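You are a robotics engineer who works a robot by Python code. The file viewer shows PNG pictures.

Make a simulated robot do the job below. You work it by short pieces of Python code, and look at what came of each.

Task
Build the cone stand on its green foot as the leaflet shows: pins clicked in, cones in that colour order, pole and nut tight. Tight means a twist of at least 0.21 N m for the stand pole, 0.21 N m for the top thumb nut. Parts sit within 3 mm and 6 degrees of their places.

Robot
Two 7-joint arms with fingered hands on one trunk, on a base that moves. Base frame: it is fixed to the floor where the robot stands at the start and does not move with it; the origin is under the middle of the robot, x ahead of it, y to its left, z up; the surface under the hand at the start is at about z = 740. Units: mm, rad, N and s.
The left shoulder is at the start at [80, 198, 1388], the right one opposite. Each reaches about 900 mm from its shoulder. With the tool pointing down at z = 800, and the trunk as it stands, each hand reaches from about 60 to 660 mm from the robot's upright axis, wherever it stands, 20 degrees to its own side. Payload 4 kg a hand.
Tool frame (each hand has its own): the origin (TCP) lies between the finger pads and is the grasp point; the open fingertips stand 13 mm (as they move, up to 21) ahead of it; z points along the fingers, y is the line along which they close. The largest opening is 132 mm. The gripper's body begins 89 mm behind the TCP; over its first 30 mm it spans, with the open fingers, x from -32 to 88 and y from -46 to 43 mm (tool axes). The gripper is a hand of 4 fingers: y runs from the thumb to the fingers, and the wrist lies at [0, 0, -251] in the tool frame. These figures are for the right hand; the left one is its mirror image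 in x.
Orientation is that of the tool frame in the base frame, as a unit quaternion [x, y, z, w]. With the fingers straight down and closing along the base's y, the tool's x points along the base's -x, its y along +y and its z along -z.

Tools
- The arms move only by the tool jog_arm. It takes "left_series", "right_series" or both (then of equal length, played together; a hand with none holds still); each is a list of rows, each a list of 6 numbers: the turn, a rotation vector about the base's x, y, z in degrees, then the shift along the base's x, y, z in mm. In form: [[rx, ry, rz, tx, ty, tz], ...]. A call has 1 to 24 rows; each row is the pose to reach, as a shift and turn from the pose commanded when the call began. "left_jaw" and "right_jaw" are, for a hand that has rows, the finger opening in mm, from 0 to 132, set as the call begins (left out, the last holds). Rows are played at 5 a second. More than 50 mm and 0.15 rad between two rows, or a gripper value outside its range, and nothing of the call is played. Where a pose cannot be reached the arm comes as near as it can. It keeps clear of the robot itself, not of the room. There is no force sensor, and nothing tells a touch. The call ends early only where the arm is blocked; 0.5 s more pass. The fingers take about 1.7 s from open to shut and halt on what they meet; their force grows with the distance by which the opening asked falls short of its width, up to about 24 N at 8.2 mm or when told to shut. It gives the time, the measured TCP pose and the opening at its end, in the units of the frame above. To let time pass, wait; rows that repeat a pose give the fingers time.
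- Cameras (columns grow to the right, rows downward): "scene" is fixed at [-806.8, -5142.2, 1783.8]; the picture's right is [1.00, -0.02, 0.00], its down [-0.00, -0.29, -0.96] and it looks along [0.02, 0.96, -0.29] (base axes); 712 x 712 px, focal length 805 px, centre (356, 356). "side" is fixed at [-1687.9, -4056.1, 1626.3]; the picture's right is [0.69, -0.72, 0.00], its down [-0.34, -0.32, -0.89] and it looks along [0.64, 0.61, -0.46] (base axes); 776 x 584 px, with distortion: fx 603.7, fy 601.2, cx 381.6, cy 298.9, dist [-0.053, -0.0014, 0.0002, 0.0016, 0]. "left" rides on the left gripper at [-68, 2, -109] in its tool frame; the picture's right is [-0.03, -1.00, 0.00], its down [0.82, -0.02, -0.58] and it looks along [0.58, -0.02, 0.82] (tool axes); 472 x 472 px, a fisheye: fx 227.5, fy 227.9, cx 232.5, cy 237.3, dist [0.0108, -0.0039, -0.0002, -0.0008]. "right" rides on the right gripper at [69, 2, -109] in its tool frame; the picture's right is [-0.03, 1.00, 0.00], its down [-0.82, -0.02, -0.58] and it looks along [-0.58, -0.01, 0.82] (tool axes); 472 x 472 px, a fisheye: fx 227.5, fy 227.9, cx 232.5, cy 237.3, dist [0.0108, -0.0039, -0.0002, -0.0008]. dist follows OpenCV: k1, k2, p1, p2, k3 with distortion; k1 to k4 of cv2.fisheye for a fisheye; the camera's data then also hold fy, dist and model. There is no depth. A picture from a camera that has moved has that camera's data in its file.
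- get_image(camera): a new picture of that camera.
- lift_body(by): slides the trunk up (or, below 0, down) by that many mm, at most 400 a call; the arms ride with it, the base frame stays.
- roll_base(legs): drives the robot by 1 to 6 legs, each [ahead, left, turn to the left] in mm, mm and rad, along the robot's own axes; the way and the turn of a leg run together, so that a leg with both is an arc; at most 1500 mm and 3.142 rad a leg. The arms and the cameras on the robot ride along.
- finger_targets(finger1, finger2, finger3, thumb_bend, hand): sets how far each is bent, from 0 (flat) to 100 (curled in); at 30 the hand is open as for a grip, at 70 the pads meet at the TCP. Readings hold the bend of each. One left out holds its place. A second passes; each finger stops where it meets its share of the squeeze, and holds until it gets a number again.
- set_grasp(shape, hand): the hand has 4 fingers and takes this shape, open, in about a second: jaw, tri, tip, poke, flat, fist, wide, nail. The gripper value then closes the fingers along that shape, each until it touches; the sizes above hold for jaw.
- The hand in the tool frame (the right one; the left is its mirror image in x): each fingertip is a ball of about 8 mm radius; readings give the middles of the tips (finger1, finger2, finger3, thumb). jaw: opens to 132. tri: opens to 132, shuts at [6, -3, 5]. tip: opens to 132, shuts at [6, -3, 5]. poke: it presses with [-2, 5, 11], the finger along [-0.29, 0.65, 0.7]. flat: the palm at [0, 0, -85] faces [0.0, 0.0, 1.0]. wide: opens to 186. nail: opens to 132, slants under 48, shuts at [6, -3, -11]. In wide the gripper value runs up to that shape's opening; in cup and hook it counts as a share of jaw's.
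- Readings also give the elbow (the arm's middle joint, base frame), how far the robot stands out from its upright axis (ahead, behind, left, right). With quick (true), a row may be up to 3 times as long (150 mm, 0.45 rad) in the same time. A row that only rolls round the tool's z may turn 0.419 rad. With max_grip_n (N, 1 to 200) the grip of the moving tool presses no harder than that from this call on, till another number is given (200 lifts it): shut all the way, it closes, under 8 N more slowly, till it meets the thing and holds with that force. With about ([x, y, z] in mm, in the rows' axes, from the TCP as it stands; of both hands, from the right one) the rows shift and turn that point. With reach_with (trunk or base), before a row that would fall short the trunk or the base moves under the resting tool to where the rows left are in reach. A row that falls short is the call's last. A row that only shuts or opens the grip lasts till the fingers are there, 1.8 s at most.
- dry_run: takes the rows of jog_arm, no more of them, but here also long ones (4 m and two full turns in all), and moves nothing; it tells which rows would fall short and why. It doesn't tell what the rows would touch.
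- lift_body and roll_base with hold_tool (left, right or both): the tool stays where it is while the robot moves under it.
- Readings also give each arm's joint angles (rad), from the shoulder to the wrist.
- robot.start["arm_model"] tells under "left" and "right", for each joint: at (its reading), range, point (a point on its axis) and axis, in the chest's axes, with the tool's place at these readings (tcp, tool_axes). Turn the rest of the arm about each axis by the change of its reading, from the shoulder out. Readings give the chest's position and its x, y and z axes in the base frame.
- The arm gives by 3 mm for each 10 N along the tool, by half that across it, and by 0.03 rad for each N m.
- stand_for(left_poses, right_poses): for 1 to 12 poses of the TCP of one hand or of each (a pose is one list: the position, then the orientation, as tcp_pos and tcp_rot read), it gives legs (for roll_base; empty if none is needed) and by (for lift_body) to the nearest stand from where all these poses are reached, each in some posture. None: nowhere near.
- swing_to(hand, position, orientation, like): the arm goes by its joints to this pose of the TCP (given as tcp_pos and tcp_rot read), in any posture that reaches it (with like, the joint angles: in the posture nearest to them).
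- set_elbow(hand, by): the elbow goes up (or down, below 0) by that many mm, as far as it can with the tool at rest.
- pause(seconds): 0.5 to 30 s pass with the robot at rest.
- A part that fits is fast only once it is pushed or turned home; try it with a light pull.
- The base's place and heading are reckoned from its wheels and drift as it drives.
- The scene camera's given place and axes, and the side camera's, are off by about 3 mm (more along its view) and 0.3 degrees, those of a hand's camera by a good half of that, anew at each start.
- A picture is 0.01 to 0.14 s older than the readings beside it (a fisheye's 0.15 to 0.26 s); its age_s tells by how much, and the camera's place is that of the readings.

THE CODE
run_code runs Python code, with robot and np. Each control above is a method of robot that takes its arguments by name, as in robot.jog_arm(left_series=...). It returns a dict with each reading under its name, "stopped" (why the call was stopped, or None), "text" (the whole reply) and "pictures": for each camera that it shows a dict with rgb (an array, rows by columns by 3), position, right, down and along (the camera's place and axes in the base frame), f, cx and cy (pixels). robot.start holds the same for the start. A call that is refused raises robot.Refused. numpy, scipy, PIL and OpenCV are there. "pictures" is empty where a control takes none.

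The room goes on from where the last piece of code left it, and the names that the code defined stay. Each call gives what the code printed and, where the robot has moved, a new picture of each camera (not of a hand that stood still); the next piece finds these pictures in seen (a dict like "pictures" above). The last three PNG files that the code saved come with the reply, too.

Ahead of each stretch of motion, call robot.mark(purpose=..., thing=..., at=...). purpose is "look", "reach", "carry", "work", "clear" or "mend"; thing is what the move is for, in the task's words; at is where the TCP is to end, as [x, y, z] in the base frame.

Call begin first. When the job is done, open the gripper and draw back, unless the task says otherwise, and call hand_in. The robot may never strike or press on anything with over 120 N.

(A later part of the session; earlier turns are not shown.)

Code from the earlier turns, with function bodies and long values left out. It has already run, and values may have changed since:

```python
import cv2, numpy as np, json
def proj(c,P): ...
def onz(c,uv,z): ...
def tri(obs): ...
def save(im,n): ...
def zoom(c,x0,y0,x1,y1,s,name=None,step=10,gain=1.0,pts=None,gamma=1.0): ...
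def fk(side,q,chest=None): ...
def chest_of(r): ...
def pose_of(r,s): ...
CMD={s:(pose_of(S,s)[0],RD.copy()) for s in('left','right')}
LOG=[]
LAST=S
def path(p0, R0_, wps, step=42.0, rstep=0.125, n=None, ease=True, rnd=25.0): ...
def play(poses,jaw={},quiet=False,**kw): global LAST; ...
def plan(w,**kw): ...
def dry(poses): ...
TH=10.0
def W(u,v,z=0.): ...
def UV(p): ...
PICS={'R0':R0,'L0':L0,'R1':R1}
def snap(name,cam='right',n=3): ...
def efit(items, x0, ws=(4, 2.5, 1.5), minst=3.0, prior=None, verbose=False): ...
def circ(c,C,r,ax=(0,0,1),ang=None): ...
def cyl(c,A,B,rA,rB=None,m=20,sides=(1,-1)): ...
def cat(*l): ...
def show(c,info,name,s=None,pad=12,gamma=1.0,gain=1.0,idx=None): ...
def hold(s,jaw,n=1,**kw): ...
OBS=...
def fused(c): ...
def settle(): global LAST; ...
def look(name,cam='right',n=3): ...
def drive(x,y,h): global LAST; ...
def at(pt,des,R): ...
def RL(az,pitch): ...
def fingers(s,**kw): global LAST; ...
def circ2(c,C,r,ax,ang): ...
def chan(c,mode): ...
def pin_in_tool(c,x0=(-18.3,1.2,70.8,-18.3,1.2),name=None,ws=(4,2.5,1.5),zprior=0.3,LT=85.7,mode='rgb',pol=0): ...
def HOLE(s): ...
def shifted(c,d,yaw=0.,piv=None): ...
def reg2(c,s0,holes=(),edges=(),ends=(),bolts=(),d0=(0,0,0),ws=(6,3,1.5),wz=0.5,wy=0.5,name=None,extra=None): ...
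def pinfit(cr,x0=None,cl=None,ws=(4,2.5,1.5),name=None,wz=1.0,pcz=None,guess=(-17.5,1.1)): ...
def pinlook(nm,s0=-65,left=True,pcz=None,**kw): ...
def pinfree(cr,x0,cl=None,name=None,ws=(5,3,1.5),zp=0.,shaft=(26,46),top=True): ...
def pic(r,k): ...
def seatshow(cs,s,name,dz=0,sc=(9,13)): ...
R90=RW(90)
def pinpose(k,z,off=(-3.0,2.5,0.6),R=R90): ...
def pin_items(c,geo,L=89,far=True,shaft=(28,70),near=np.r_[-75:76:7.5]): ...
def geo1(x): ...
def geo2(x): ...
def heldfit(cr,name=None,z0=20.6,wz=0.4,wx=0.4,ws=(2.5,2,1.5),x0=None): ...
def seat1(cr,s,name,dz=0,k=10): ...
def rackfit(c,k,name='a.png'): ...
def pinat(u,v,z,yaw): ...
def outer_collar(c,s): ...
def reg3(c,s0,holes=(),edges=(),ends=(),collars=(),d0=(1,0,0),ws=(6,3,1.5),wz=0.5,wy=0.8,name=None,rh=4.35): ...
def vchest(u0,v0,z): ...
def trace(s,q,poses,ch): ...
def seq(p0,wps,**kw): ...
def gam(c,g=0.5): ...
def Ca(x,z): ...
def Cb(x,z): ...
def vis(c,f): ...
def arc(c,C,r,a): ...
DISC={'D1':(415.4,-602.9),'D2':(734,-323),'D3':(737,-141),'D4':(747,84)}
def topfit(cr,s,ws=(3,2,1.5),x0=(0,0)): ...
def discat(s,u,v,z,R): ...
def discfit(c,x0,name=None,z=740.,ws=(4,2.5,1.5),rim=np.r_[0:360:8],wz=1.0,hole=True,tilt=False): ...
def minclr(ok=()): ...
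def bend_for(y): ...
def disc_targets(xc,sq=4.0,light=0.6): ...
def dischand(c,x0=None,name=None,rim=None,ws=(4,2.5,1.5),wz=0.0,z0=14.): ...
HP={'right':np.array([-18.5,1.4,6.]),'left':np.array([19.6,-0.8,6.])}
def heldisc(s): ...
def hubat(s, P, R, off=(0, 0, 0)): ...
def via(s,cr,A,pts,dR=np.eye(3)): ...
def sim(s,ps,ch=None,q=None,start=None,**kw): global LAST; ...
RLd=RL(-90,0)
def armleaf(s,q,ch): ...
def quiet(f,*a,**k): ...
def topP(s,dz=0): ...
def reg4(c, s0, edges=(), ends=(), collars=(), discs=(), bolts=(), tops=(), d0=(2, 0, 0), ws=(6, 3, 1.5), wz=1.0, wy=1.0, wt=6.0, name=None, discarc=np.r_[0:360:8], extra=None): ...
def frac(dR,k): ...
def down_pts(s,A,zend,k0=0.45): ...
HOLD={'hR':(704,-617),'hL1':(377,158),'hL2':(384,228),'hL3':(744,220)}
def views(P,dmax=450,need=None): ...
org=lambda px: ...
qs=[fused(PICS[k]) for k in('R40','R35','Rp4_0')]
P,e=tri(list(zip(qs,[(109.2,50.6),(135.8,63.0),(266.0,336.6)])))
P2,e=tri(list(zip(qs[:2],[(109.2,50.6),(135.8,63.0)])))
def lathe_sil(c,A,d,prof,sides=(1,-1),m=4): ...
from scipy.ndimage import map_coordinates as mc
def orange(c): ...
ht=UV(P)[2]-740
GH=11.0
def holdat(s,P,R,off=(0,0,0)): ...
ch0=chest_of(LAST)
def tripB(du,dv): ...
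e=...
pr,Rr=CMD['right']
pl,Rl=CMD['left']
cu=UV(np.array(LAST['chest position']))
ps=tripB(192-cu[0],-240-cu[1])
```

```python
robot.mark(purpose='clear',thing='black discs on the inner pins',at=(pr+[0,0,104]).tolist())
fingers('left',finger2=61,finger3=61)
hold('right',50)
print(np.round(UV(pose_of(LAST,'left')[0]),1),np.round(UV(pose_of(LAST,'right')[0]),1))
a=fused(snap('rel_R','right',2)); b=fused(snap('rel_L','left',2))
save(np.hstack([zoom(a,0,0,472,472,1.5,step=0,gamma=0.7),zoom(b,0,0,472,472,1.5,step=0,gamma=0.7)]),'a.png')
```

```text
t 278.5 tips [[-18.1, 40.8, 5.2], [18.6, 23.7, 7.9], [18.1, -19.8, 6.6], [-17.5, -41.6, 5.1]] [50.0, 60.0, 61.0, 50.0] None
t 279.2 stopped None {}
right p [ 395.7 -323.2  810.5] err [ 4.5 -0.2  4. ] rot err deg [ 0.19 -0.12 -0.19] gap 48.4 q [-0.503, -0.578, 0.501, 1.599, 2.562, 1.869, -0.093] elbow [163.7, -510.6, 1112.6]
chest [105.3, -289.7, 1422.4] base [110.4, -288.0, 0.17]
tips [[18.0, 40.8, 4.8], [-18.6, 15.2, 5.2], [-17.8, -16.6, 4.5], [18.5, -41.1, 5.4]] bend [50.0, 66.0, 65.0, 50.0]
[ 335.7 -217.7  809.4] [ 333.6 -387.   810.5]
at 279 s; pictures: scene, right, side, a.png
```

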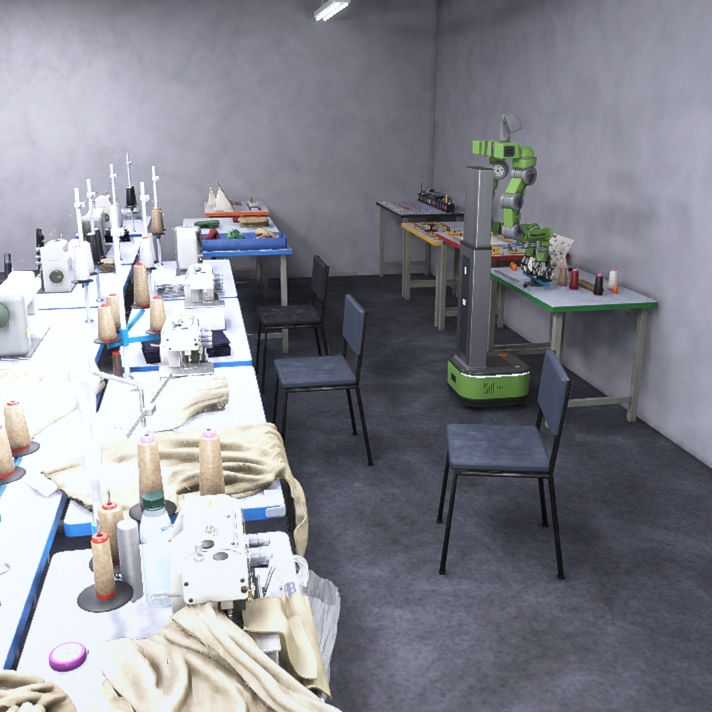

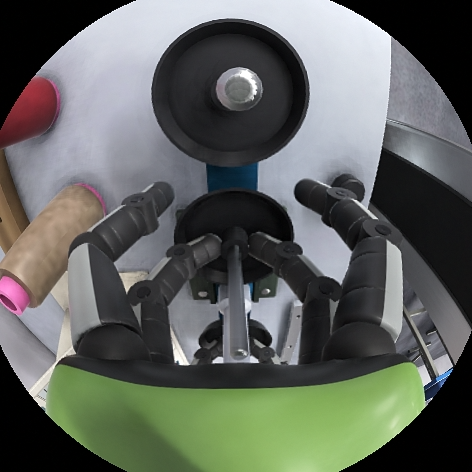

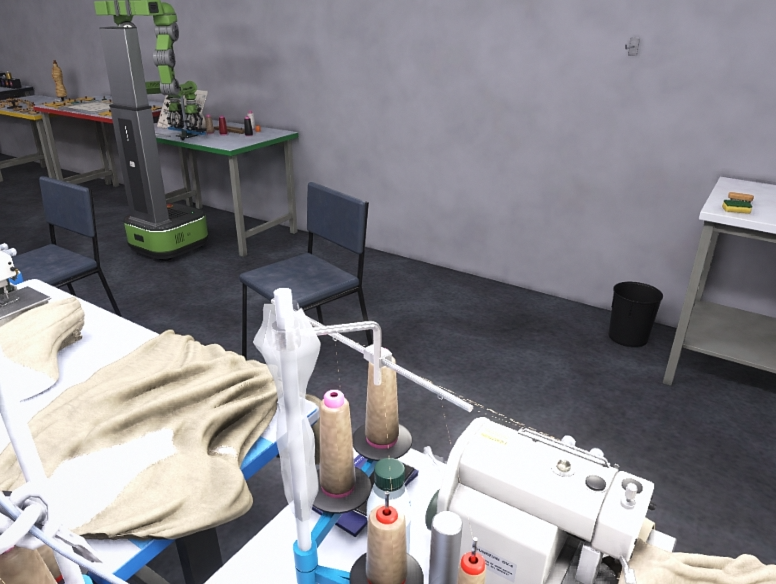

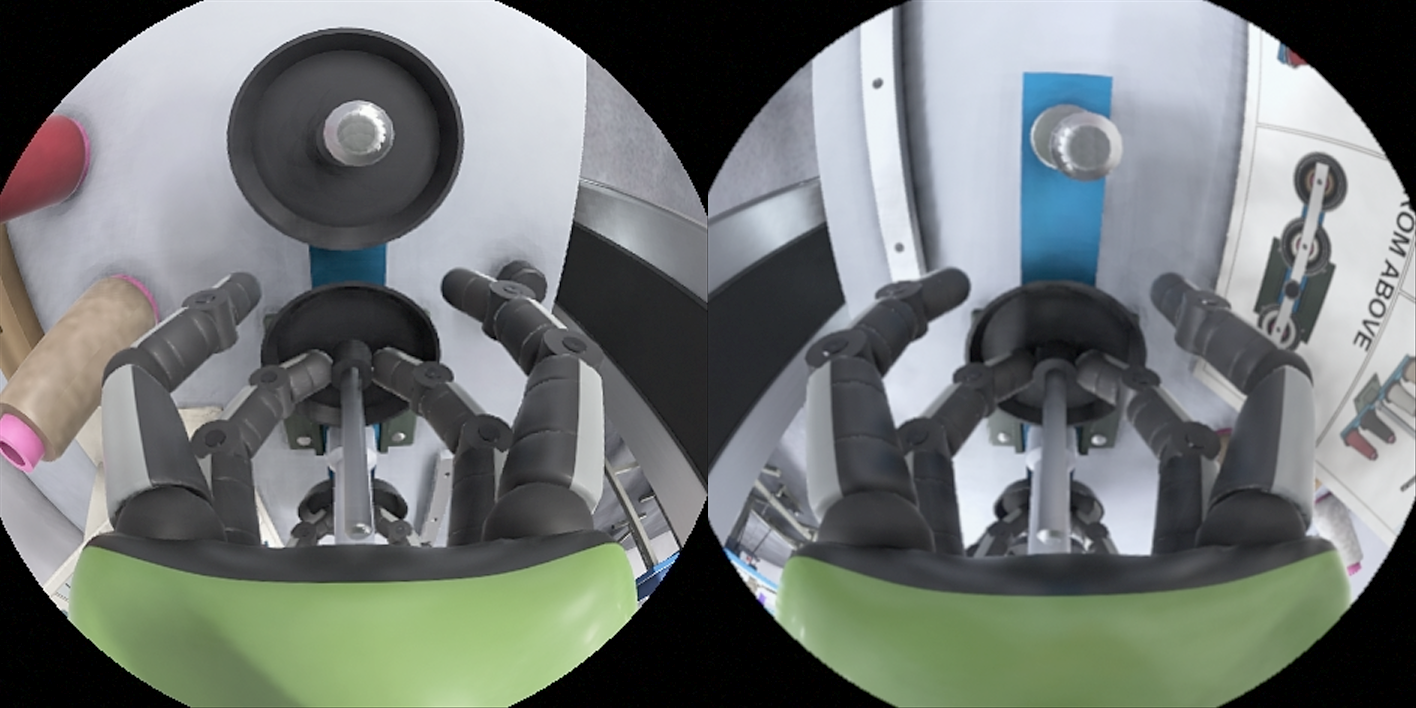

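```python
r=settle(); print(r['right_fingertips'],r['right_bend'],r['right_shape'],r['right_finger_gap'],r['left_fingertips'])
print(np.round(UV(pose_of(LAST,'left')[0]),1),np.round(UV(pose_of(LAST,'right')[0]),1))
print(r['text'])
```

```text
[[17.3, 34.6, 5.9], [-18.6, 15.2, 5.2], [-17.8, -16.6, 4.5], [18.5, -33.5, 4.6]] [54.0, 66.0, 65.0, 54.0] tri 39.4 [[-18.1, 40.8, 5.2], [18.6, 15.8, 4.5], [17.8, -15.4, 4.7], [-17.5, -41.6, 5.1]]
[ 335.7 -217.7  809.4] [ 333.4 -387.1  810.5]
time: 279.7
left_tcp_pos: [368.4, -156.1, 809.4]
left_tcp_rot: [0.767, -0.642, -0.001, 0.008]
left_finger_gap: 66.3
left_shape: fingers
left_bend: [50.0, 65.0, 66.0, 50.0]
left_fingertips: [[-18.1, 40.8, 5.2], [18.6, 15.8, 4.5], [17.8, -15.4, 4.7], [-17.5, -41.6, 5.1]]
left_joint angles: [-0.49, -0.454, 0.258, 1.758, 2.541, 1.909, -0.12]
left_elbow: [83.8, -59.9, 1101.8]
right_tcp_pos: [395.6, -323.3, 810.5]
right_tcp_rot: [0.765, -0.644, -0.009, 0.006]
right_finger_gap: 39.4
right_shape: tri
right_bend: [54.0, 66.0, 65.0, 54.0]
right_fingertips: [[17.3, 34.6, 5.9], [-18.6, 15.2, 5.2], [-17.8, -16.6, 4.5], [18.5, -33.5, 4.6]]
right_joint angles: [-0.503, -0.578, 0.501, 1.599, 2.562, 1.869, -0.093]
right_elbow: [163.7, -510.6, 1112.6]
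trunk travel left (down, up): [-832.0, 8.0]
robot x, y, heading: [110.4, -288.0, 0.17]
stands out: [355.0, 275.0, 308.0, 319.0]
chest position: [105.2, -289.7, 1422.4]
chest axes: [[0.9854, 0.1702, 0.0], [-0.1702, 0.9854, 0.0001], [0.0, -0.0001, 1.0]]
at 280 s; pictures: scene, right, side
```

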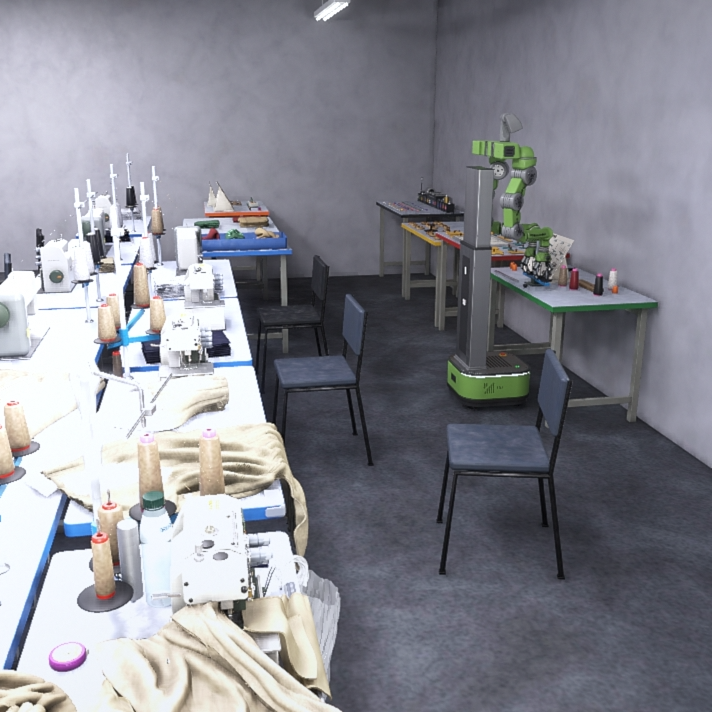

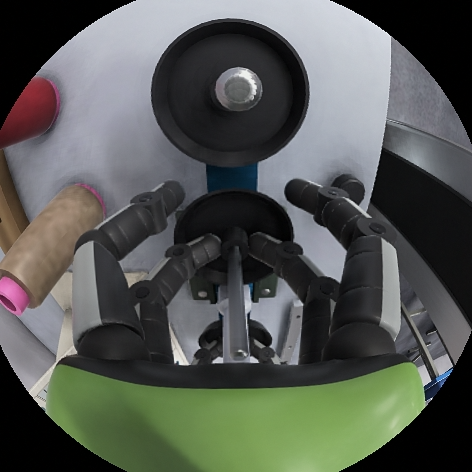

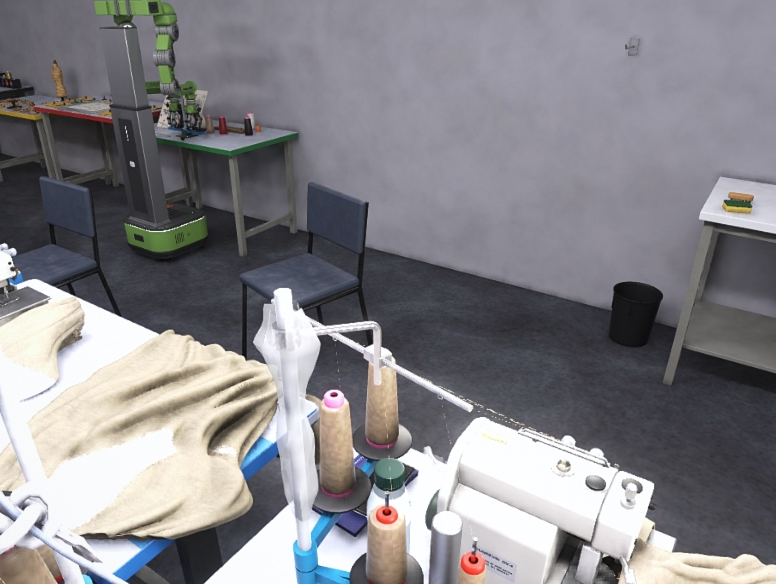

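```python
a=fused(snap('rel_R2','right',3)); b=fused(snap('rel_L2','left',3))
save(np.hstack([zoom(a,170,180,310,320,6,step=10,gamma=0.55),zoom(b,160,180,300,320,6,step=10,gamma=0.55)]),'a.png')
for r in LOG[-12:]:
    print(r['time'],r['left_shape'],r['left_bend'],r['left_fingertips'][1:3],r['left_tcp_pos'],'|',r['right_shape'],r['right_bend'],r['right_fingertips'][1:3],r['right_tcp_pos'])
print([ (r['time'],r['right_shape'],r['left_shape']) for i,r in enumerate(LOG) if i and (r['right_shape']!=LOG[i-1]['right_shape'] or r['left_shape']!=LOG[i-1]['left_shape'])])
```

```text
259.9 fingers [50.0, 61.0, 61.0, 50.0] [[17.6, 22.8, 5.3], [17.6, -22.6, 5.8]] [742.3, 10.4, 773.1] | fingers [50.0, 61.0, 61.0, 50.0] [[-18.4, 22.6, 4.5], [-18.0, -23.2, 5.4]] [777.1, -208.2, 774.0]
262.3 fingers [50.0, 61.0, 61.0, 50.0] [[17.6, 22.8, 5.3], [17.6, -22.6, 5.8]] [742.6, 8.2, 760.0] | fingers [50.0, 61.0, 61.0, 50.0] [[-18.4, 22.6, 4.5], [-18.0, -23.2, 5.4]] [774.4, -207.1, 759.8]
263.4 fingers [50.0, 61.0, 61.0, 50.0] [[17.6, 22.8, 5.3], [17.6, -22.6, 5.8]] [742.5, 8.8, 759.7] | fingers [50.0, 61.0, 61.0, 50.0] [[-18.4, 22.6, 4.5], [-18.0, -23.2, 5.4]] [775.6, -208.7, 760.5]
264.5 fingers [50.0, 61.0, 61.0, 50.0] [[17.6, 22.8, 5.3], [17.6, -22.6, 5.8]] [742.5, 8.8, 759.8] | fingers [50.0, 66.0, 66.0, 50.0] [[-17.7, 14.2, 6.2], [-17.7, -14.1, 6.5]] [775.6, -208.5, 760.6]
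265.8 fingers [50.0, 66.0, 66.0, 50.0] [[17.7, 13.6, 6.3], [18.0, -13.6, 6.4]] [742.5, 8.8, 759.7] | fingers [50.0, 67.0, 66.0, 50.0] [[-17.7, 14.2, 6.2], [-18.1, -15.1, 4.9]] [775.7, -208.4, 760.6]
268.1 fingers [50.0, 66.0, 67.0, 50.0] [[18.5, 14.6, 6.1], [18.6, -12.3, 5.6]] [730.8, -0.8, 1055.0] | fingers [50.0, 67.0, 66.0, 50.0] [[-17.7, 14.2, 6.2], [-18.1, -15.1, 4.9]] [770.8, -233.9, 920.8]
270.0 fingers [50.0, 66.0, 67.0, 50.0] [[18.5, 14.6, 6.1], [18.6, -12.3, 5.6]] [621.2, -76.0, 1056.2] | fingers [50.0, 67.0, 66.0, 50.0] [[-17.7, 14.2, 6.2], [-18.1, -15.1, 4.9]] [663.1, -308.6, 921.1]
272.8 fingers [50.0, 66.0, 67.0, 50.0] [[18.5, 14.6, 6.1], [18.6, -12.3, 5.6]] [374.1, -158.6, 912.1] | fingers [50.0, 67.0, 66.0, 50.0] [[-17.7, 14.2, 6.2], [-18.1, -15.1, 4.9]] [399.3, -321.7, 913.3]
274.5 fingers [50.0, 66.0, 67.0, 50.0] [[18.5, 14.6, 6.1], [18.6, -12.3, 5.6]] [371.4, -159.5, 893.6] | fingers [50.0, 67.0, 66.0, 50.0] [[-17.7, 14.2, 6.2], [-18.1, -15.1, 4.9]] [395.4, -322.8, 892.8]
276.7 fingers [50.0, 66.0, 67.0, 50.0] [[17.7, 15.1, 5.9], [18.6, -12.3, 5.6]] [369.4, -156.3, 809.5] | fingers [50.0, 67.0, 66.0, 50.0] [[-18.1, 12.5, 5.3], [-18.1, -15.1, 4.9]] [395.5, -323.2, 810.7]
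278.5 fingers [50.0, 60.0, 61.0, 50.0] [[18.6, 23.7, 7.9], [18.1, -19.8, 6.6]] [370.0, -157.5, 812.3] | fingers [50.0, 67.0, 66.0, 50.0] [[-18.1, 12.5, 5.3], [-18.1, -15.1, 4.9]] [395.5, -323.3, 810.6]
279.2 fingers [50.0, 65.0, 66.0, 50.0] [[18.6, 15.8, 4.5], [17.8, -15.4, 4.7]] [368.4, -156.1, 809.4] | tri [50.0, 66.0, 65.0, 50.0] [[-18.6, 15.2, 5.2], [-17.8, -16.6, 4.5]] [395.7, -323.2, 810.5]
[(33.2, 'tri', 'jaw'), (153.5, 'fingers', 'jaw'), (164.2, 'tri', 'jaw'), (166.8, 'fingers', 'jaw'), (178.4, 'tri', 'jaw'), (181.2, 'fingers', 'jaw'), (195.2, 'tri', 'jaw'), (197.6, 'fingers', 'jaw'), (208.9, 'tri', 'jaw'), (220.0, 'fingers', 'jaw'), (230.0, 'tri', 'jaw'), (235.3, 'fingers', 'jaw'), (257.2, 'fingers', 'fingers'), (279.2, 'tri', 'fingers')]
at 283 s; pictures: a.png
```

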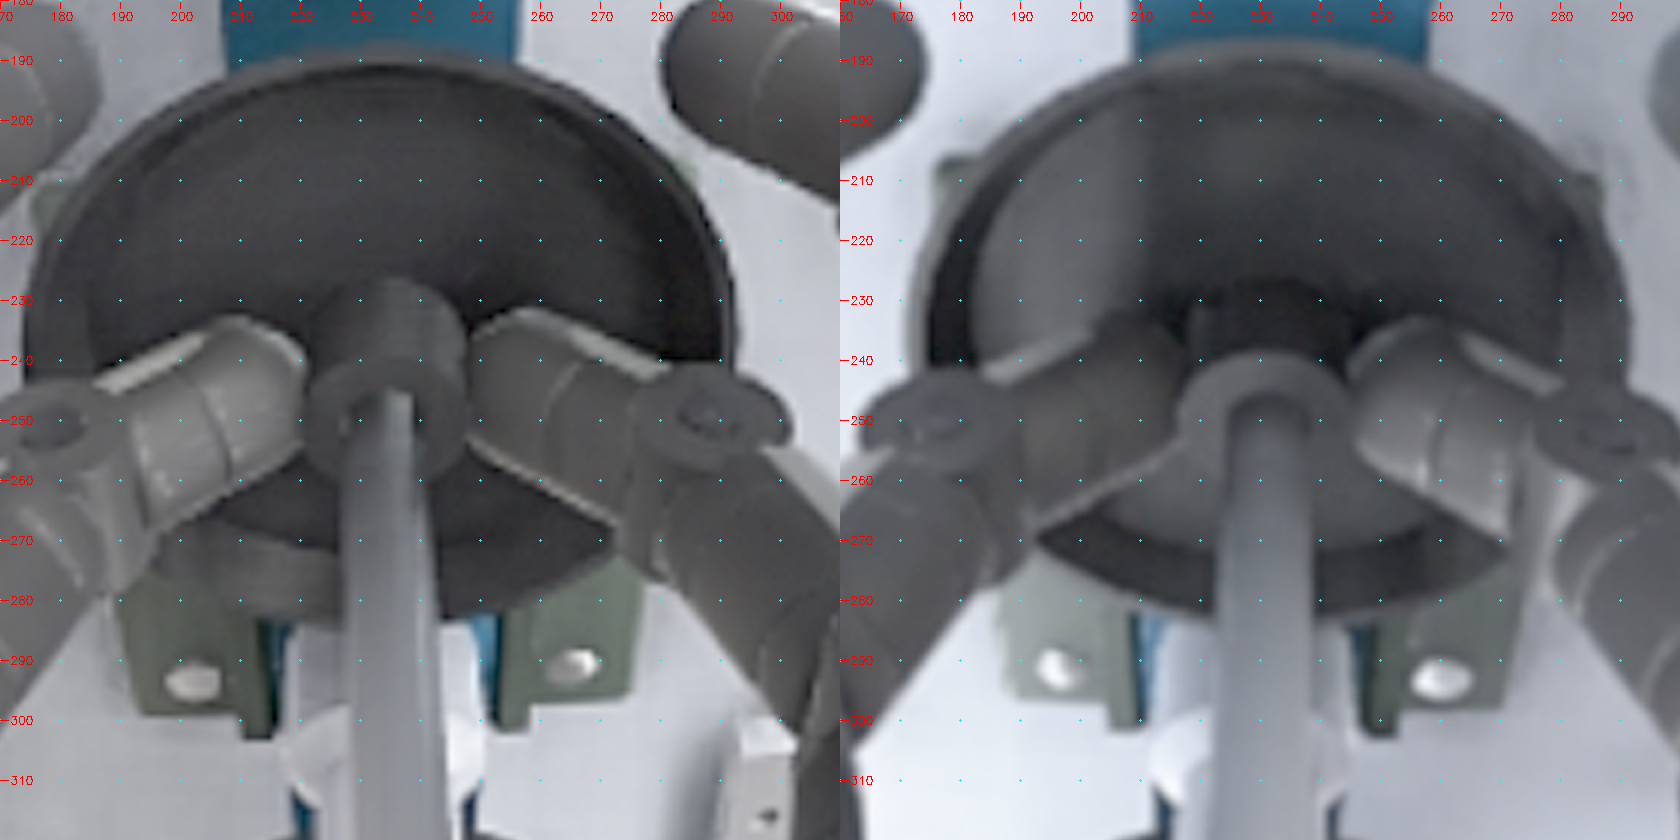

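```python
for r in LOG:
    if 205<r['time']<258: print(r['time'],r['right_shape'],r['right_bend'],r['right_fingertips'],r['right_finger_gap'],r['right_tcp_pos'][2],np.round(r['cmd']['right'][0][2],1))
```

```text
205.4 fingers [59.0, 69.0, 71.0, 60.0] [[17.6, 26.2, 5.0], [-18.5, 9.9, 4.2], [-17.7, -8.4, 2.9], [19.0, -26.3, 6.2]] 36.6 804.0 795.7
206.7 fingers [59.0, 69.0, 68.0, 60.0] [[17.6, 26.2, 5.0], [-18.3, 8.9, 4.9], [-18.1, -10.3, 6.0], [19.0, -26.3, 6.2]] 36.6 809.2 809.7
208.9 tri [59.0, 59.0, 59.0, 59.0] [[17.6, 26.2, 5.0], [-17.5, 26.0, 4.9], [-17.0, -25.8, 4.8], [19.0, -26.3, 6.2]] 35.2 930.7 930.0
211.2 tri [59.0, 59.0, 59.0, 59.0] [[17.6, 26.2, 5.0], [-17.5, 26.0, 4.9], [-17.0, -25.8, 4.8], [19.0, -26.3, 6.2]] 35.2 931.3 929.1
216.3 tri [59.0, 59.0, 59.0, 59.0] [[17.6, 26.2, 5.0], [-17.5, 26.0, 4.9], [-17.0, -25.8, 4.8], [19.0, -26.3, 6.2]] 35.2 791.8 789.6
217.6 tri [59.0, 59.0, 59.0, 59.0] [[17.6, 26.2, 5.0], [-17.5, 26.0, 4.9], [-17.0, -25.8, 4.8], [19.0, -26.3, 6.2]] 35.2 782.2 780.8
218.8 tri [59.0, 59.0, 59.0, 59.0] [[17.6, 26.2, 5.0], [-17.5, 26.0, 4.9], [-17.0, -25.8, 4.8], [19.0, -26.3, 6.2]] 35.2 782.9 781.5
220.0 fingers [59.0, 69.0, 69.0, 59.0] [[17.6, 26.2, 5.0], [-17.5, 9.3, 4.6], [-18.0, -10.2, 5.1], [19.0, -26.3, 6.2]] 37.7 783.4 781.5
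223.5 fingers [59.0, 69.0, 69.0, 60.0] [[17.6, 26.2, 5.0], [-17.5, 9.3, 4.6], [-17.5, -9.7, 4.7], [19.0, -26.3, 6.2]] 37.7 833.5 830.5
225.0 fingers [59.0, 69.0, 69.0, 60.0] [[17.6, 26.2, 5.0], [-17.5, 9.3, 4.6], [-17.5, -9.7, 4.7], [19.0, -26.3, 6.2]] 37.7 815.7 812.3
226.6 fingers [59.0, 70.0, 70.0, 60.0] [[17.6, 26.2, 5.0], [-18.5, 10.7, 3.2], [-16.7, -9.3, 3.3], [19.0, -26.3, 6.2]] 37.7 803.6 793.8
227.9 fingers [59.0, 70.0, 69.0, 60.0] [[17.6, 26.2, 5.0], [-18.7, 9.0, 4.7], [-18.0, -10.1, 5.2], [19.0, -26.3, 6.2]] 37.7 808.7 808.3
230.0 tri [39.0, 42.0, 41.0, 42.0] [[18.6, 60.2, 4.7], [-17.7, 54.7, 4.2], [-17.5, -54.8, 4.6], [18.9, -57.7, 5.8]] 92.3 902.2 900.3
232.5 tri [41.0, 41.0, 41.0, 41.0] [[18.3, 55.6, 4.9], [-18.5, 56.3, 5.1], [-17.7, -55.3, 5.2], [19.5, -55.9, 5.4]] 96.1 764.8 764.0
233.5 tri [41.0, 41.0, 41.0, 41.0] [[18.3, 55.6, 4.9], [-18.5, 56.3, 5.1], [-17.7, -55.3, 5.2], [19.5, -55.9, 5.4]] 96.1 752.4 751.6
235.3 fingers [55.0, 51.0, 50.0, 55.0] [[17.7, 31.5, 4.7], [-17.1, 39.8, 4.7], [-17.6, -41.6, 4.8], [19.0, -32.4, 5.5]] 49.4 754.5 751.6
236.6 fingers [51.0, 49.0, 46.0, 50.0] [[18.7, 38.2, 5.4], [-17.5, 43.3, 4.9], [-17.6, -48.9, 5.4], [18.8, -40.0, 4.8]] 64.5 754.9 751.6
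237.3 fingers [50.0, 44.0, 46.0, 50.0] [[18.3, 42.5, 4.9], [-17.9, 51.6, 4.8], [-18.2, -46.6, 5.3], [18.8, -40.0, 4.8]] 67.0 766.9 765.6
238.3 fingers [50.0, 61.0, 60.0, 50.0] [[18.0, 40.8, 4.8], [-17.3, 22.6, 5.8], [-18.6, -24.1, 6.2], [18.5, -41.1, 5.4]] 67.5 767.4 765.6
239.1 fingers [50.0, 61.0, 61.0, 50.0] [[18.0, 40.8, 4.8], [-17.3, 22.6, 5.8], [-18.0, -23.1, 5.5], [18.5, -41.1, 5.4]] 67.5 758.6 757.3
240.8 fingers [50.0, 66.0, 66.0, 50.0] [[18.0, 40.8, 4.8], [-17.6, 13.7, 4.6], [-17.5, -13.7, 5.2], [18.5, -41.1, 5.4]] 67.5 758.6 757.3
241.6 fingers [50.0, 66.0, 66.0, 50.0] [[18.0, 40.8, 4.8], [-17.6, 13.7, 4.6], [-17.5, -13.7, 5.2], [18.5, -41.1, 5.4]] 67.5 780.8 779.3
244.2 fingers [50.0, 66.0, 67.0, 50.0] [[18.0, 40.8, 4.8], [-17.6, 13.7, 4.6], [-17.5, -13.7, 5.2], [18.5, -41.1, 5.4]] 67.5 910.6 908.2
246.3 fingers [50.0, 66.0, 67.0, 50.0] [[18.0, 40.8, 4.8], [-17.6, 13.7, 4.6], [-17.5, -13.7, 5.2], [18.5, -41.1, 5.4]] 67.5 893.9 890.8
248.4 fingers [50.0, 66.0, 66.0, 50.0] [[18.0, 40.8, 4.8], [-17.6, 13.7, 4.6], [-17.5, -13.7, 5.2], [18.5, -41.1, 5.4]] 67.5 809.7 804.9
249.8 fingers [50.0, 60.0, 59.0, 50.0] [[18.0, 40.8, 4.8], [-18.1, 24.7, 6.8], [-18.9, -26.5, 7.0], [18.5, -41.1, 5.4]] 67.5 810.5 804.9
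253.4 fingers [50.0, 61.0, 61.0, 50.0] [[18.0, 40.8, 4.8], [-18.4, 22.6, 4.5], [-18.0, -23.2, 5.4], [18.5, -41.1, 5.4]] 67.5 915.3 915.0
255.4 fingers [50.0, 61.0, 61.0, 50.0] [[18.0, 40.8, 4.8], [-18.4, 22.6, 4.5], [-18.0, -23.2, 5.4], [18.5, -41.1, 5.4]] 67.5 915.1 914.9
257.2 fingers [50.0, 61.0, 61.0, 50.0] [[18.0, 40.8, 4.8], [-18.4, 22.6, 4.5], [-18.0, -23.2, 5.4], [18.5, -41.1, 5.4]] 67.5 915.8 914.9
at 283 s; pictures: none, as the robot has not moved
```

```python
ps={'right':[(pr+W(0,0,dz),Rr) for dz in(2,4,6)],'left':[(pl+W(0,0,dz),Rl) for dz in(2,4,6)]}
r=play(ps)
print(r['right_fingertips'],r['right_bend'],r['left_fingertips'],r['left_bend'])
a=fused(snap('rel_R3','right',2)); b=fused(snap('rel_L3','left',2))
save(np.hstack([zoom(a,150,160,330,320,4.6,step=10,gamma=0.55),zoom(b,140,160,320,320,4.6,step=10,gamma=0.55)]),'a.png')
```

```text
t 286.4 stopped None {}
right p [ 396.3 -323.4  816.1] err [ 5.1 -0.4  3.6] rot err deg [ 0.02  0.02 -0.18] gap 38.5 q [-0.504, -0.583, 0.511, 1.607, 2.552, 1.887, -0.099] elbow [163.7, -512.3, 1113.3]
left p [ 367.8 -156.9  814.4] err [ 5.2 -2.7 -3.5] rot err deg [ 0.23 -0.2  -0.02] gap 66.3 q [-0.492, -0.461, 0.269, 1.766, 2.527, 1.932, -0.131] elbow [83.6, -56.4, 1102.3]
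chest [106.2, -289.1, 1421.5] base [110.4, -288.0, 0.17]
[[17.8, 32.4, 6.0], [-17.0, 13.8, 5.4], [-18.2, -15.2, 4.0], [19.2, -32.9, 5.2]] [55.0, 66.0, 66.0, 55.0] [[-18.1, 40.8, 5.2], [17.3, 23.3, 4.8], [17.4, -23.4, 6.2], [-17.5, -41.6, 5.1]] [50.0, 61.0, 61.0, 50.0]
at 287 s; pictures: scene, right, left, side, a.png
```

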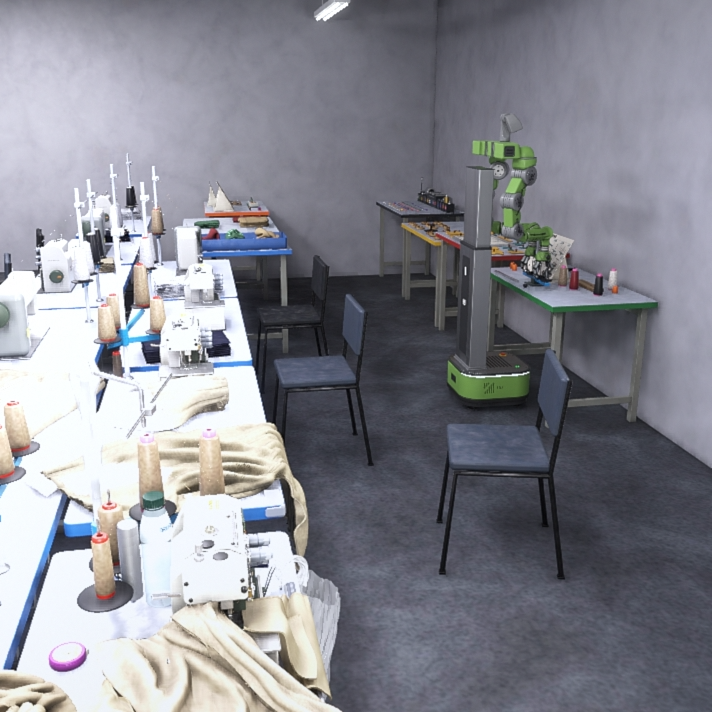

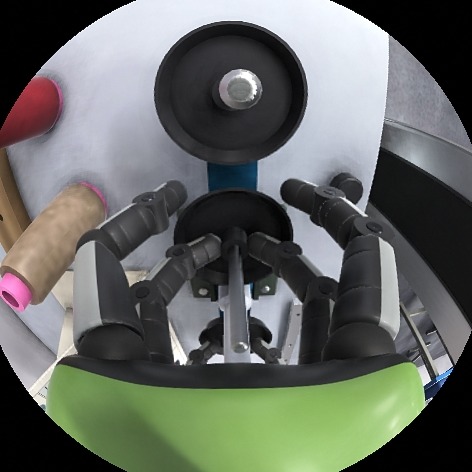

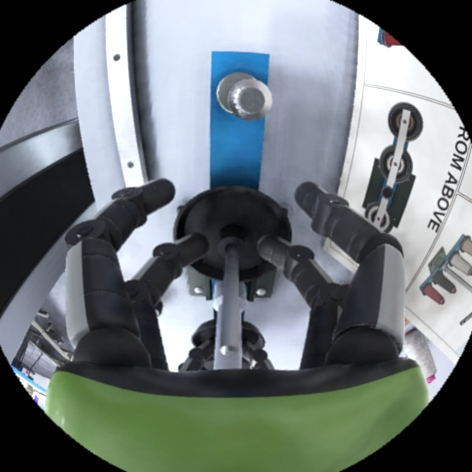

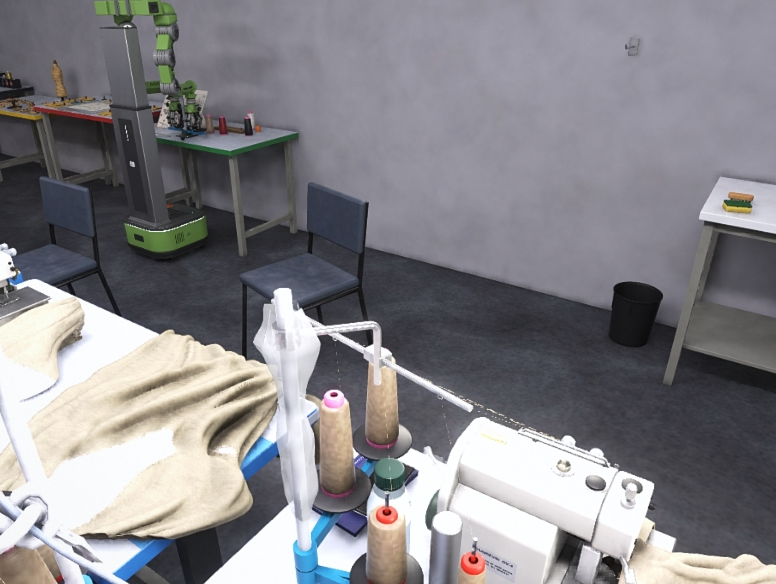

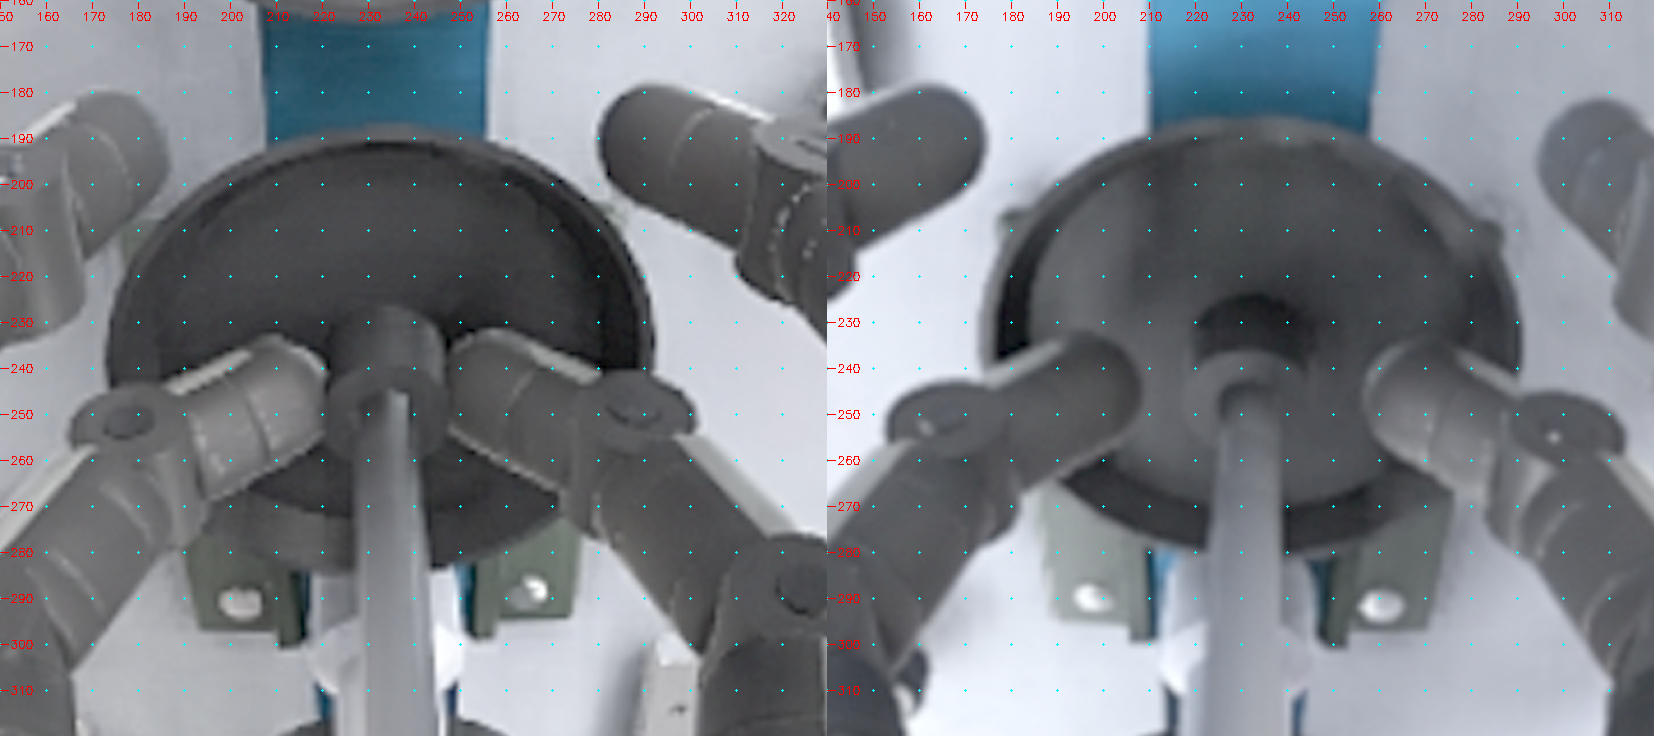

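```python
robot.mark(purpose='mend',thing='black disc on the inner right pin',at=pr.tolist())
r=play({'right':[(pr+W(0,0,2.5),Rr),(pr+W(0,0,0.3),Rr)]})
fingers('right',finger1=50,finger2=58,finger3=58,thumb_bend=50)
print(np.round(UV(pose_of(LAST,'right')[0]),1))
a=fused(snap('rel_R4','right',2))
save(zoom(a,150,160,330,320,4.6,step=10,gamma=0.55),'a.png')
```

```text
t 288.0 stopped None {}
right p [ 396.1 -322.8  809.3] err [4.9 0.2 2.5] rot err deg [ 0.19 -0.12 -0.19] gap 38.8 q [-0.501, -0.572, 0.501, 1.595, 2.562, 1.869, -0.094] elbow [164.9, -511.2, 1110.5]
chest [104.7, -288.5, 1422.7] base [110.4, -288.0, 0.17]
t 289.3 tips [[18.8, 41.3, 6.3], [-18.6, 27.6, 6.0], [-18.7, -27.5, 3.6], [19.6, -40.8, 5.6]] [50.0, 58.0, 59.0, 50.0] None
[ 334.3 -386.5  809.7]
at 289 s; pictures: scene, right, side, a.png
```

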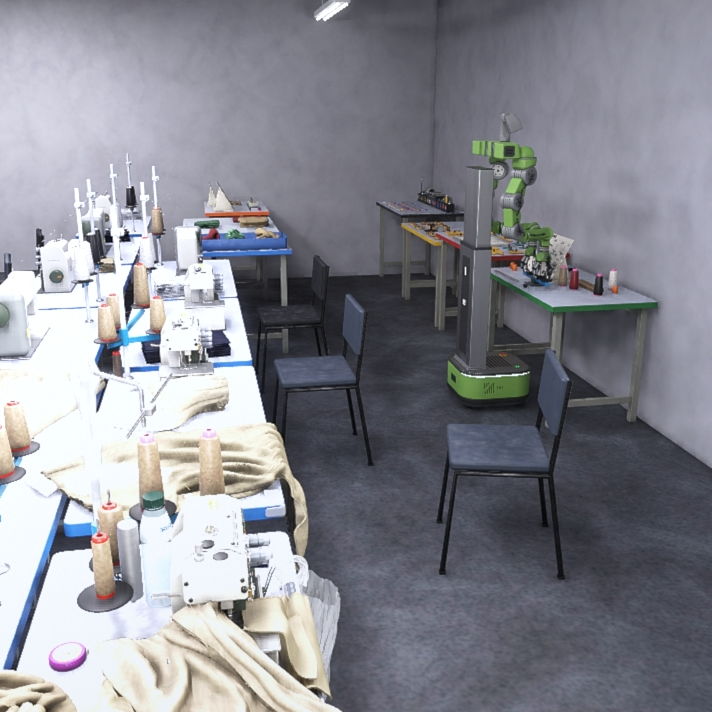

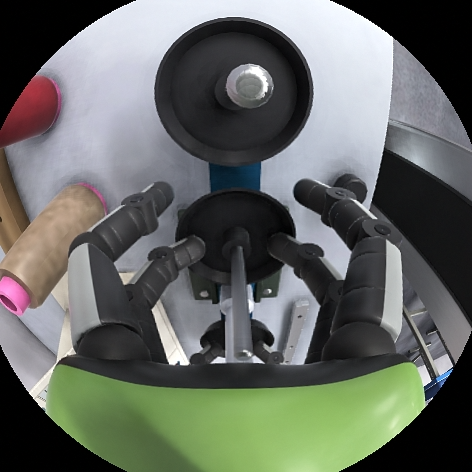

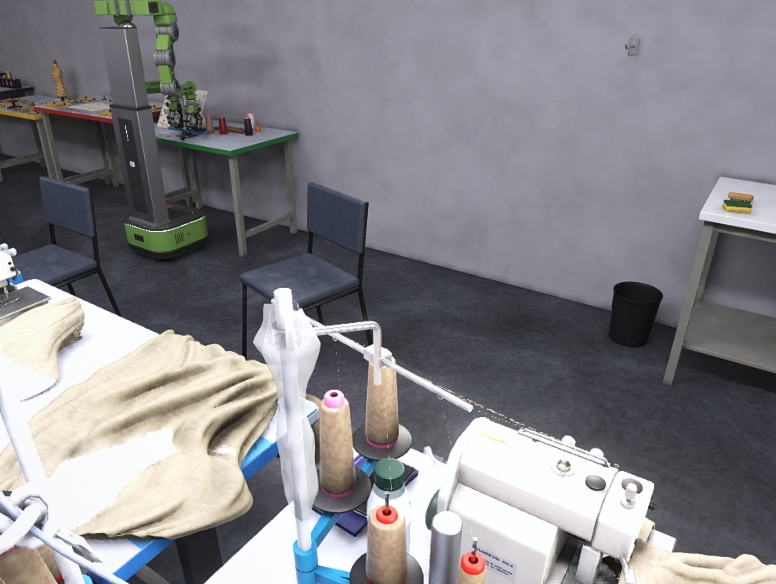

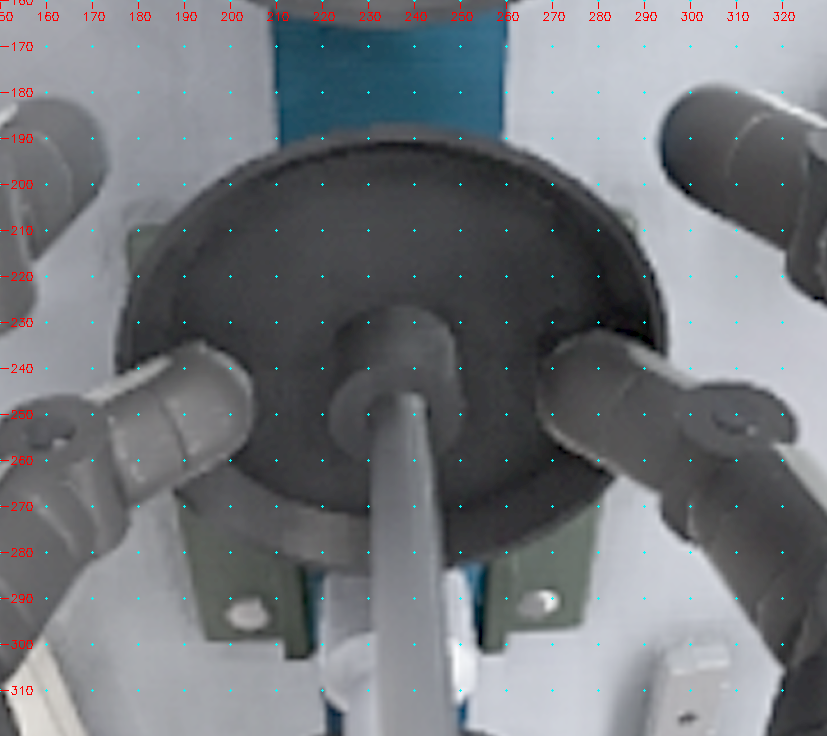

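```python
pr,Rr=CMD['right']; pl,Rl=CMD['left']; pl=pl-[0,0,3]
cu=UV(np.array(LAST['chest position'])); print(cu)
ps=tripB(192-cu[0],-240-cu[1]); ok=True
for s in ps:
    q,g=sim(s,ps[s],gap=46 if s=='right' else 66,skip=('disc-65','disc65','p65','p-65')); ok&=(g>3 and minclr()>8)
t=dry(ps); print(t[:30],ok)
if ok and t.startswith('every row'):
    robot.mark(purpose='reach',thing='last black disc and first orange holder',at=W(746,97,760).tolist())
    r=play(ps)
    if not r['stopped']:
        b=W(192,-240); drive(b[0],b[1],np.radians(TH))
        print([np.round(UV(pose_of(LAST,s)[0]),1) for s in('left','right')])
```

```text
[  53.26092849 -302.03728826 1422.7       ]
right body gap [74, 74, 72, 62, 52, 40, 26, 28, 43, 59, 77, 97, 118, 129]
rows 14 clear: [('hand/disc-155', 13, 0), ('hand/pole', 22, 0), ('hand/p-155', 29, 0), ('hand/black', 35, 12), ('hand/red', 36, 8), ('hand/footblock', 38, 0)]
qmin [-0.51 -0.72  0.54  0.91  2.3   1.94 -1.14  0.01] qmax [ 0.42  0.13  0.85  1.73  2.53  2.3  -0.13  0.02] end [ 0.42  0.13  0.66  0.91  2.42  2.1  -1.14  0.01]
left body gap [72, 72, 70, 59, 48, 37, 26, 19, 23, 44, 69, 96, 124, 137]
rows 14 clear: [('hand/leaf', 25, 10), ('hand/pole', 29, 1), ('hand/p155', 39, 0), ('hand/footblock', 51, 0), ('arm/pole', 54, 0), ('hand/table', 71, 0)]
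qmin [-0.48 -0.6   0.32  0.86  1.91  2.04 -1.36  0.01] qmax [ 0.29  0.18  1.25  1.91  2.48  2.79 -0.19  0.03] end [ 0.29  0.18  0.93  0.86  2.08  2.6  -1.35  0.01]
every row is in reach
left fin True
t 292.7 stopped None {}
right p [ 678.9 -585.2  914.9] err [ 6.  -1.1 -0.1] rot err deg [ 0.09 -0.07 -0.02] gap 67.6 q [0.419, 0.131, 0.648, 0.932, 2.421, 2.11, -1.143] elbow [373.9, -508.5, 1162.4]
left p [ 594.   138.2 1050.4] err [ 6.  -1.  -1.6] rot err deg [ 0.09 -0.07 -0.02] gap 66.3 q [0.288, 0.199, 0.883, 0.909, 2.053, 2.632, -1.374] elbow [328.2, 8.4, 1212.5]
chest [106.9, -288.6, 1422.4] base [110.4, -288.0, 0.17]
t 294.9 stopped None {}
left p [ 721.   223.2 1048.4] err [ 5.5 -2.9 -3.4] rot err deg [ 0.09 -0.07 -0.04] gap 66.3 q [0.286, 0.199, 0.881, 0.911, 2.053, 2.63, -1.372] elbow [451.7, 93.2, 1212.0]
right p [ 803.9 -497.9  915.9] err [ 3.3 -0.8  1.1] rot err deg [ 0.    0.   -0.04] gap 67.6 q [0.417, 0.129, 0.648, 0.932, 2.421, 2.11, -1.141] elbow [502.3, -423.6, 1157.6]
chest [234.5, -201.8, 1422.2] base [223.6, -203.8, 0.171]
chest UV [ 195.9 -239.5 1422.2]
[array([ 748.8,   94.6, 1048.4]), array([ 705.2, -629.9,  915.9])]
at 295 s; pictures: scene, right, left, side
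```

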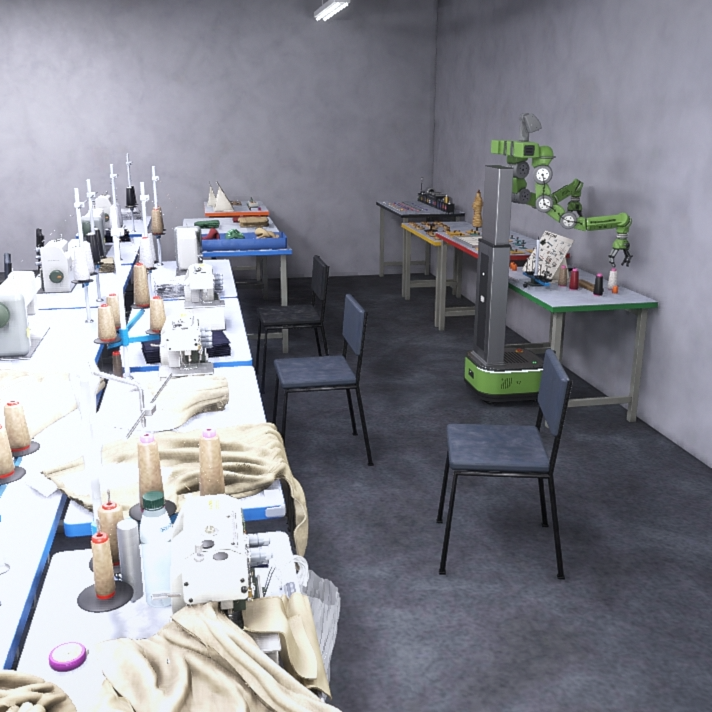

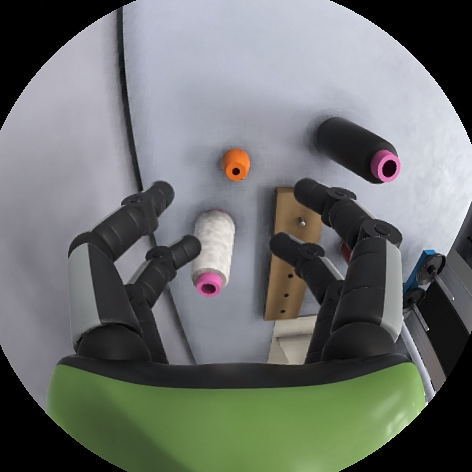

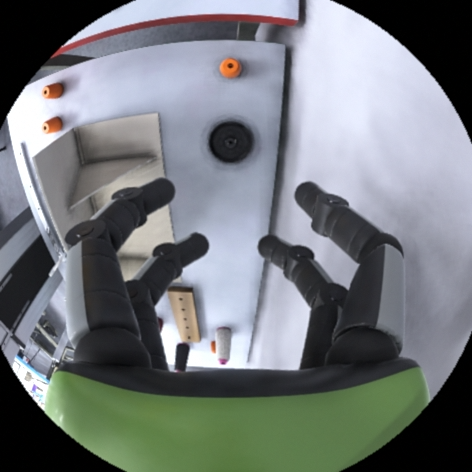

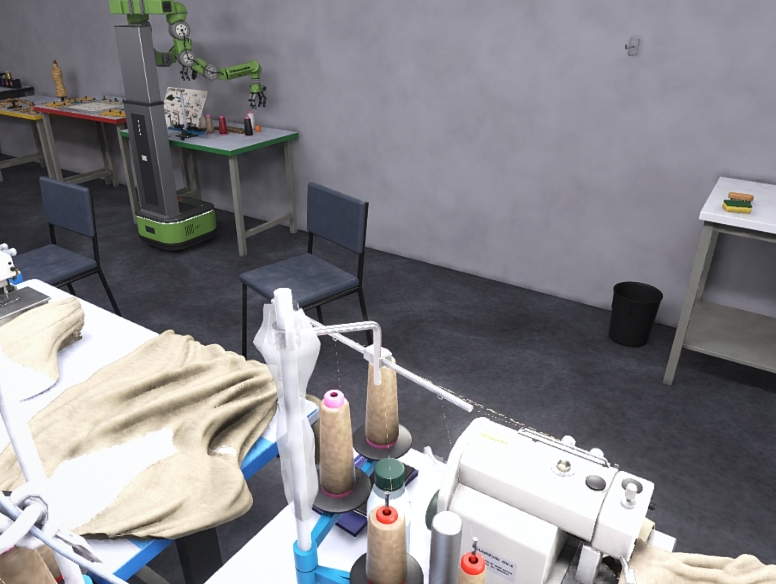

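```python
cR=look('B_R1','right'); cL=fused(snap('B_L1','left',3))
HPROF=[(0.5,17.0),(10,17.0),(23,15.15),(36,13.3)]
def holdfit(c,x0,name=None,z=740.,ws=(4,2.5,1.5),wz=1.0,base=np.r_[-70:71:14],sil=True):
    g=dict(c); o=orange(c); g['rgb']=np.repeat(np.clip(o*330+40,0,255)[...,None],3,2).astype(np.float32)
    def C(x,h): return W(x[0],x[1],x[2]+h)
    it=[(c,lambda x:circ(c,C(x,40),4.3,ang=np.r_[0:360:20]),None,1)]
    if sil: it.append((c,lambda x:lathe_sil(c,C(x,0),np.array([0,0,1.]),HPROF,m=5),(1,0,-1),-1))
    if len(base): it.append((c,lambda x:circ2(c,C(x,0),17,[0,0,1],base),(1,0,-1),-1))
    x,i=efit(it,[x0[0],x0[1],z],ws=ws,minst=2,prior=lambda x:[wz*(x[2]-z)]); print('holder',np.round(x,2),round(i['rms'],2),i['n'])
    if name: show(c,i,name,s=10)
    return x
p0=UV(onz(cR,[235.5,171],780)); print(p0)
xh=holdfit(cR,p0,'a.png')
p1=UV(onz(cL,[231,143],758)); print(p1)
xd=discfit(cL,p1,'b.png',hole=False)
p2=UV(onz(cL,[230.5,66],780)); print(p2, UV(onz(cL,[47,90],780)),UV(onz(cL,[46,125],780)))
```

```text
[ 700.96431057 -617.48708523  780.        ]
holder [ 701.76 -617.69  739.84] 0.22 [18, 30, 11]
[746.10626491  79.52672934 758.        ]
disc [746.05  79.16 736.23] 0.58 [43, 26]
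[742.16733506 212.0889184  780.        ] [394.29326112 225.88092752 780.        ] [379.15817399 155.78240926 780.        ]
at 295 s; pictures: scene, side, a.png, b.png
```

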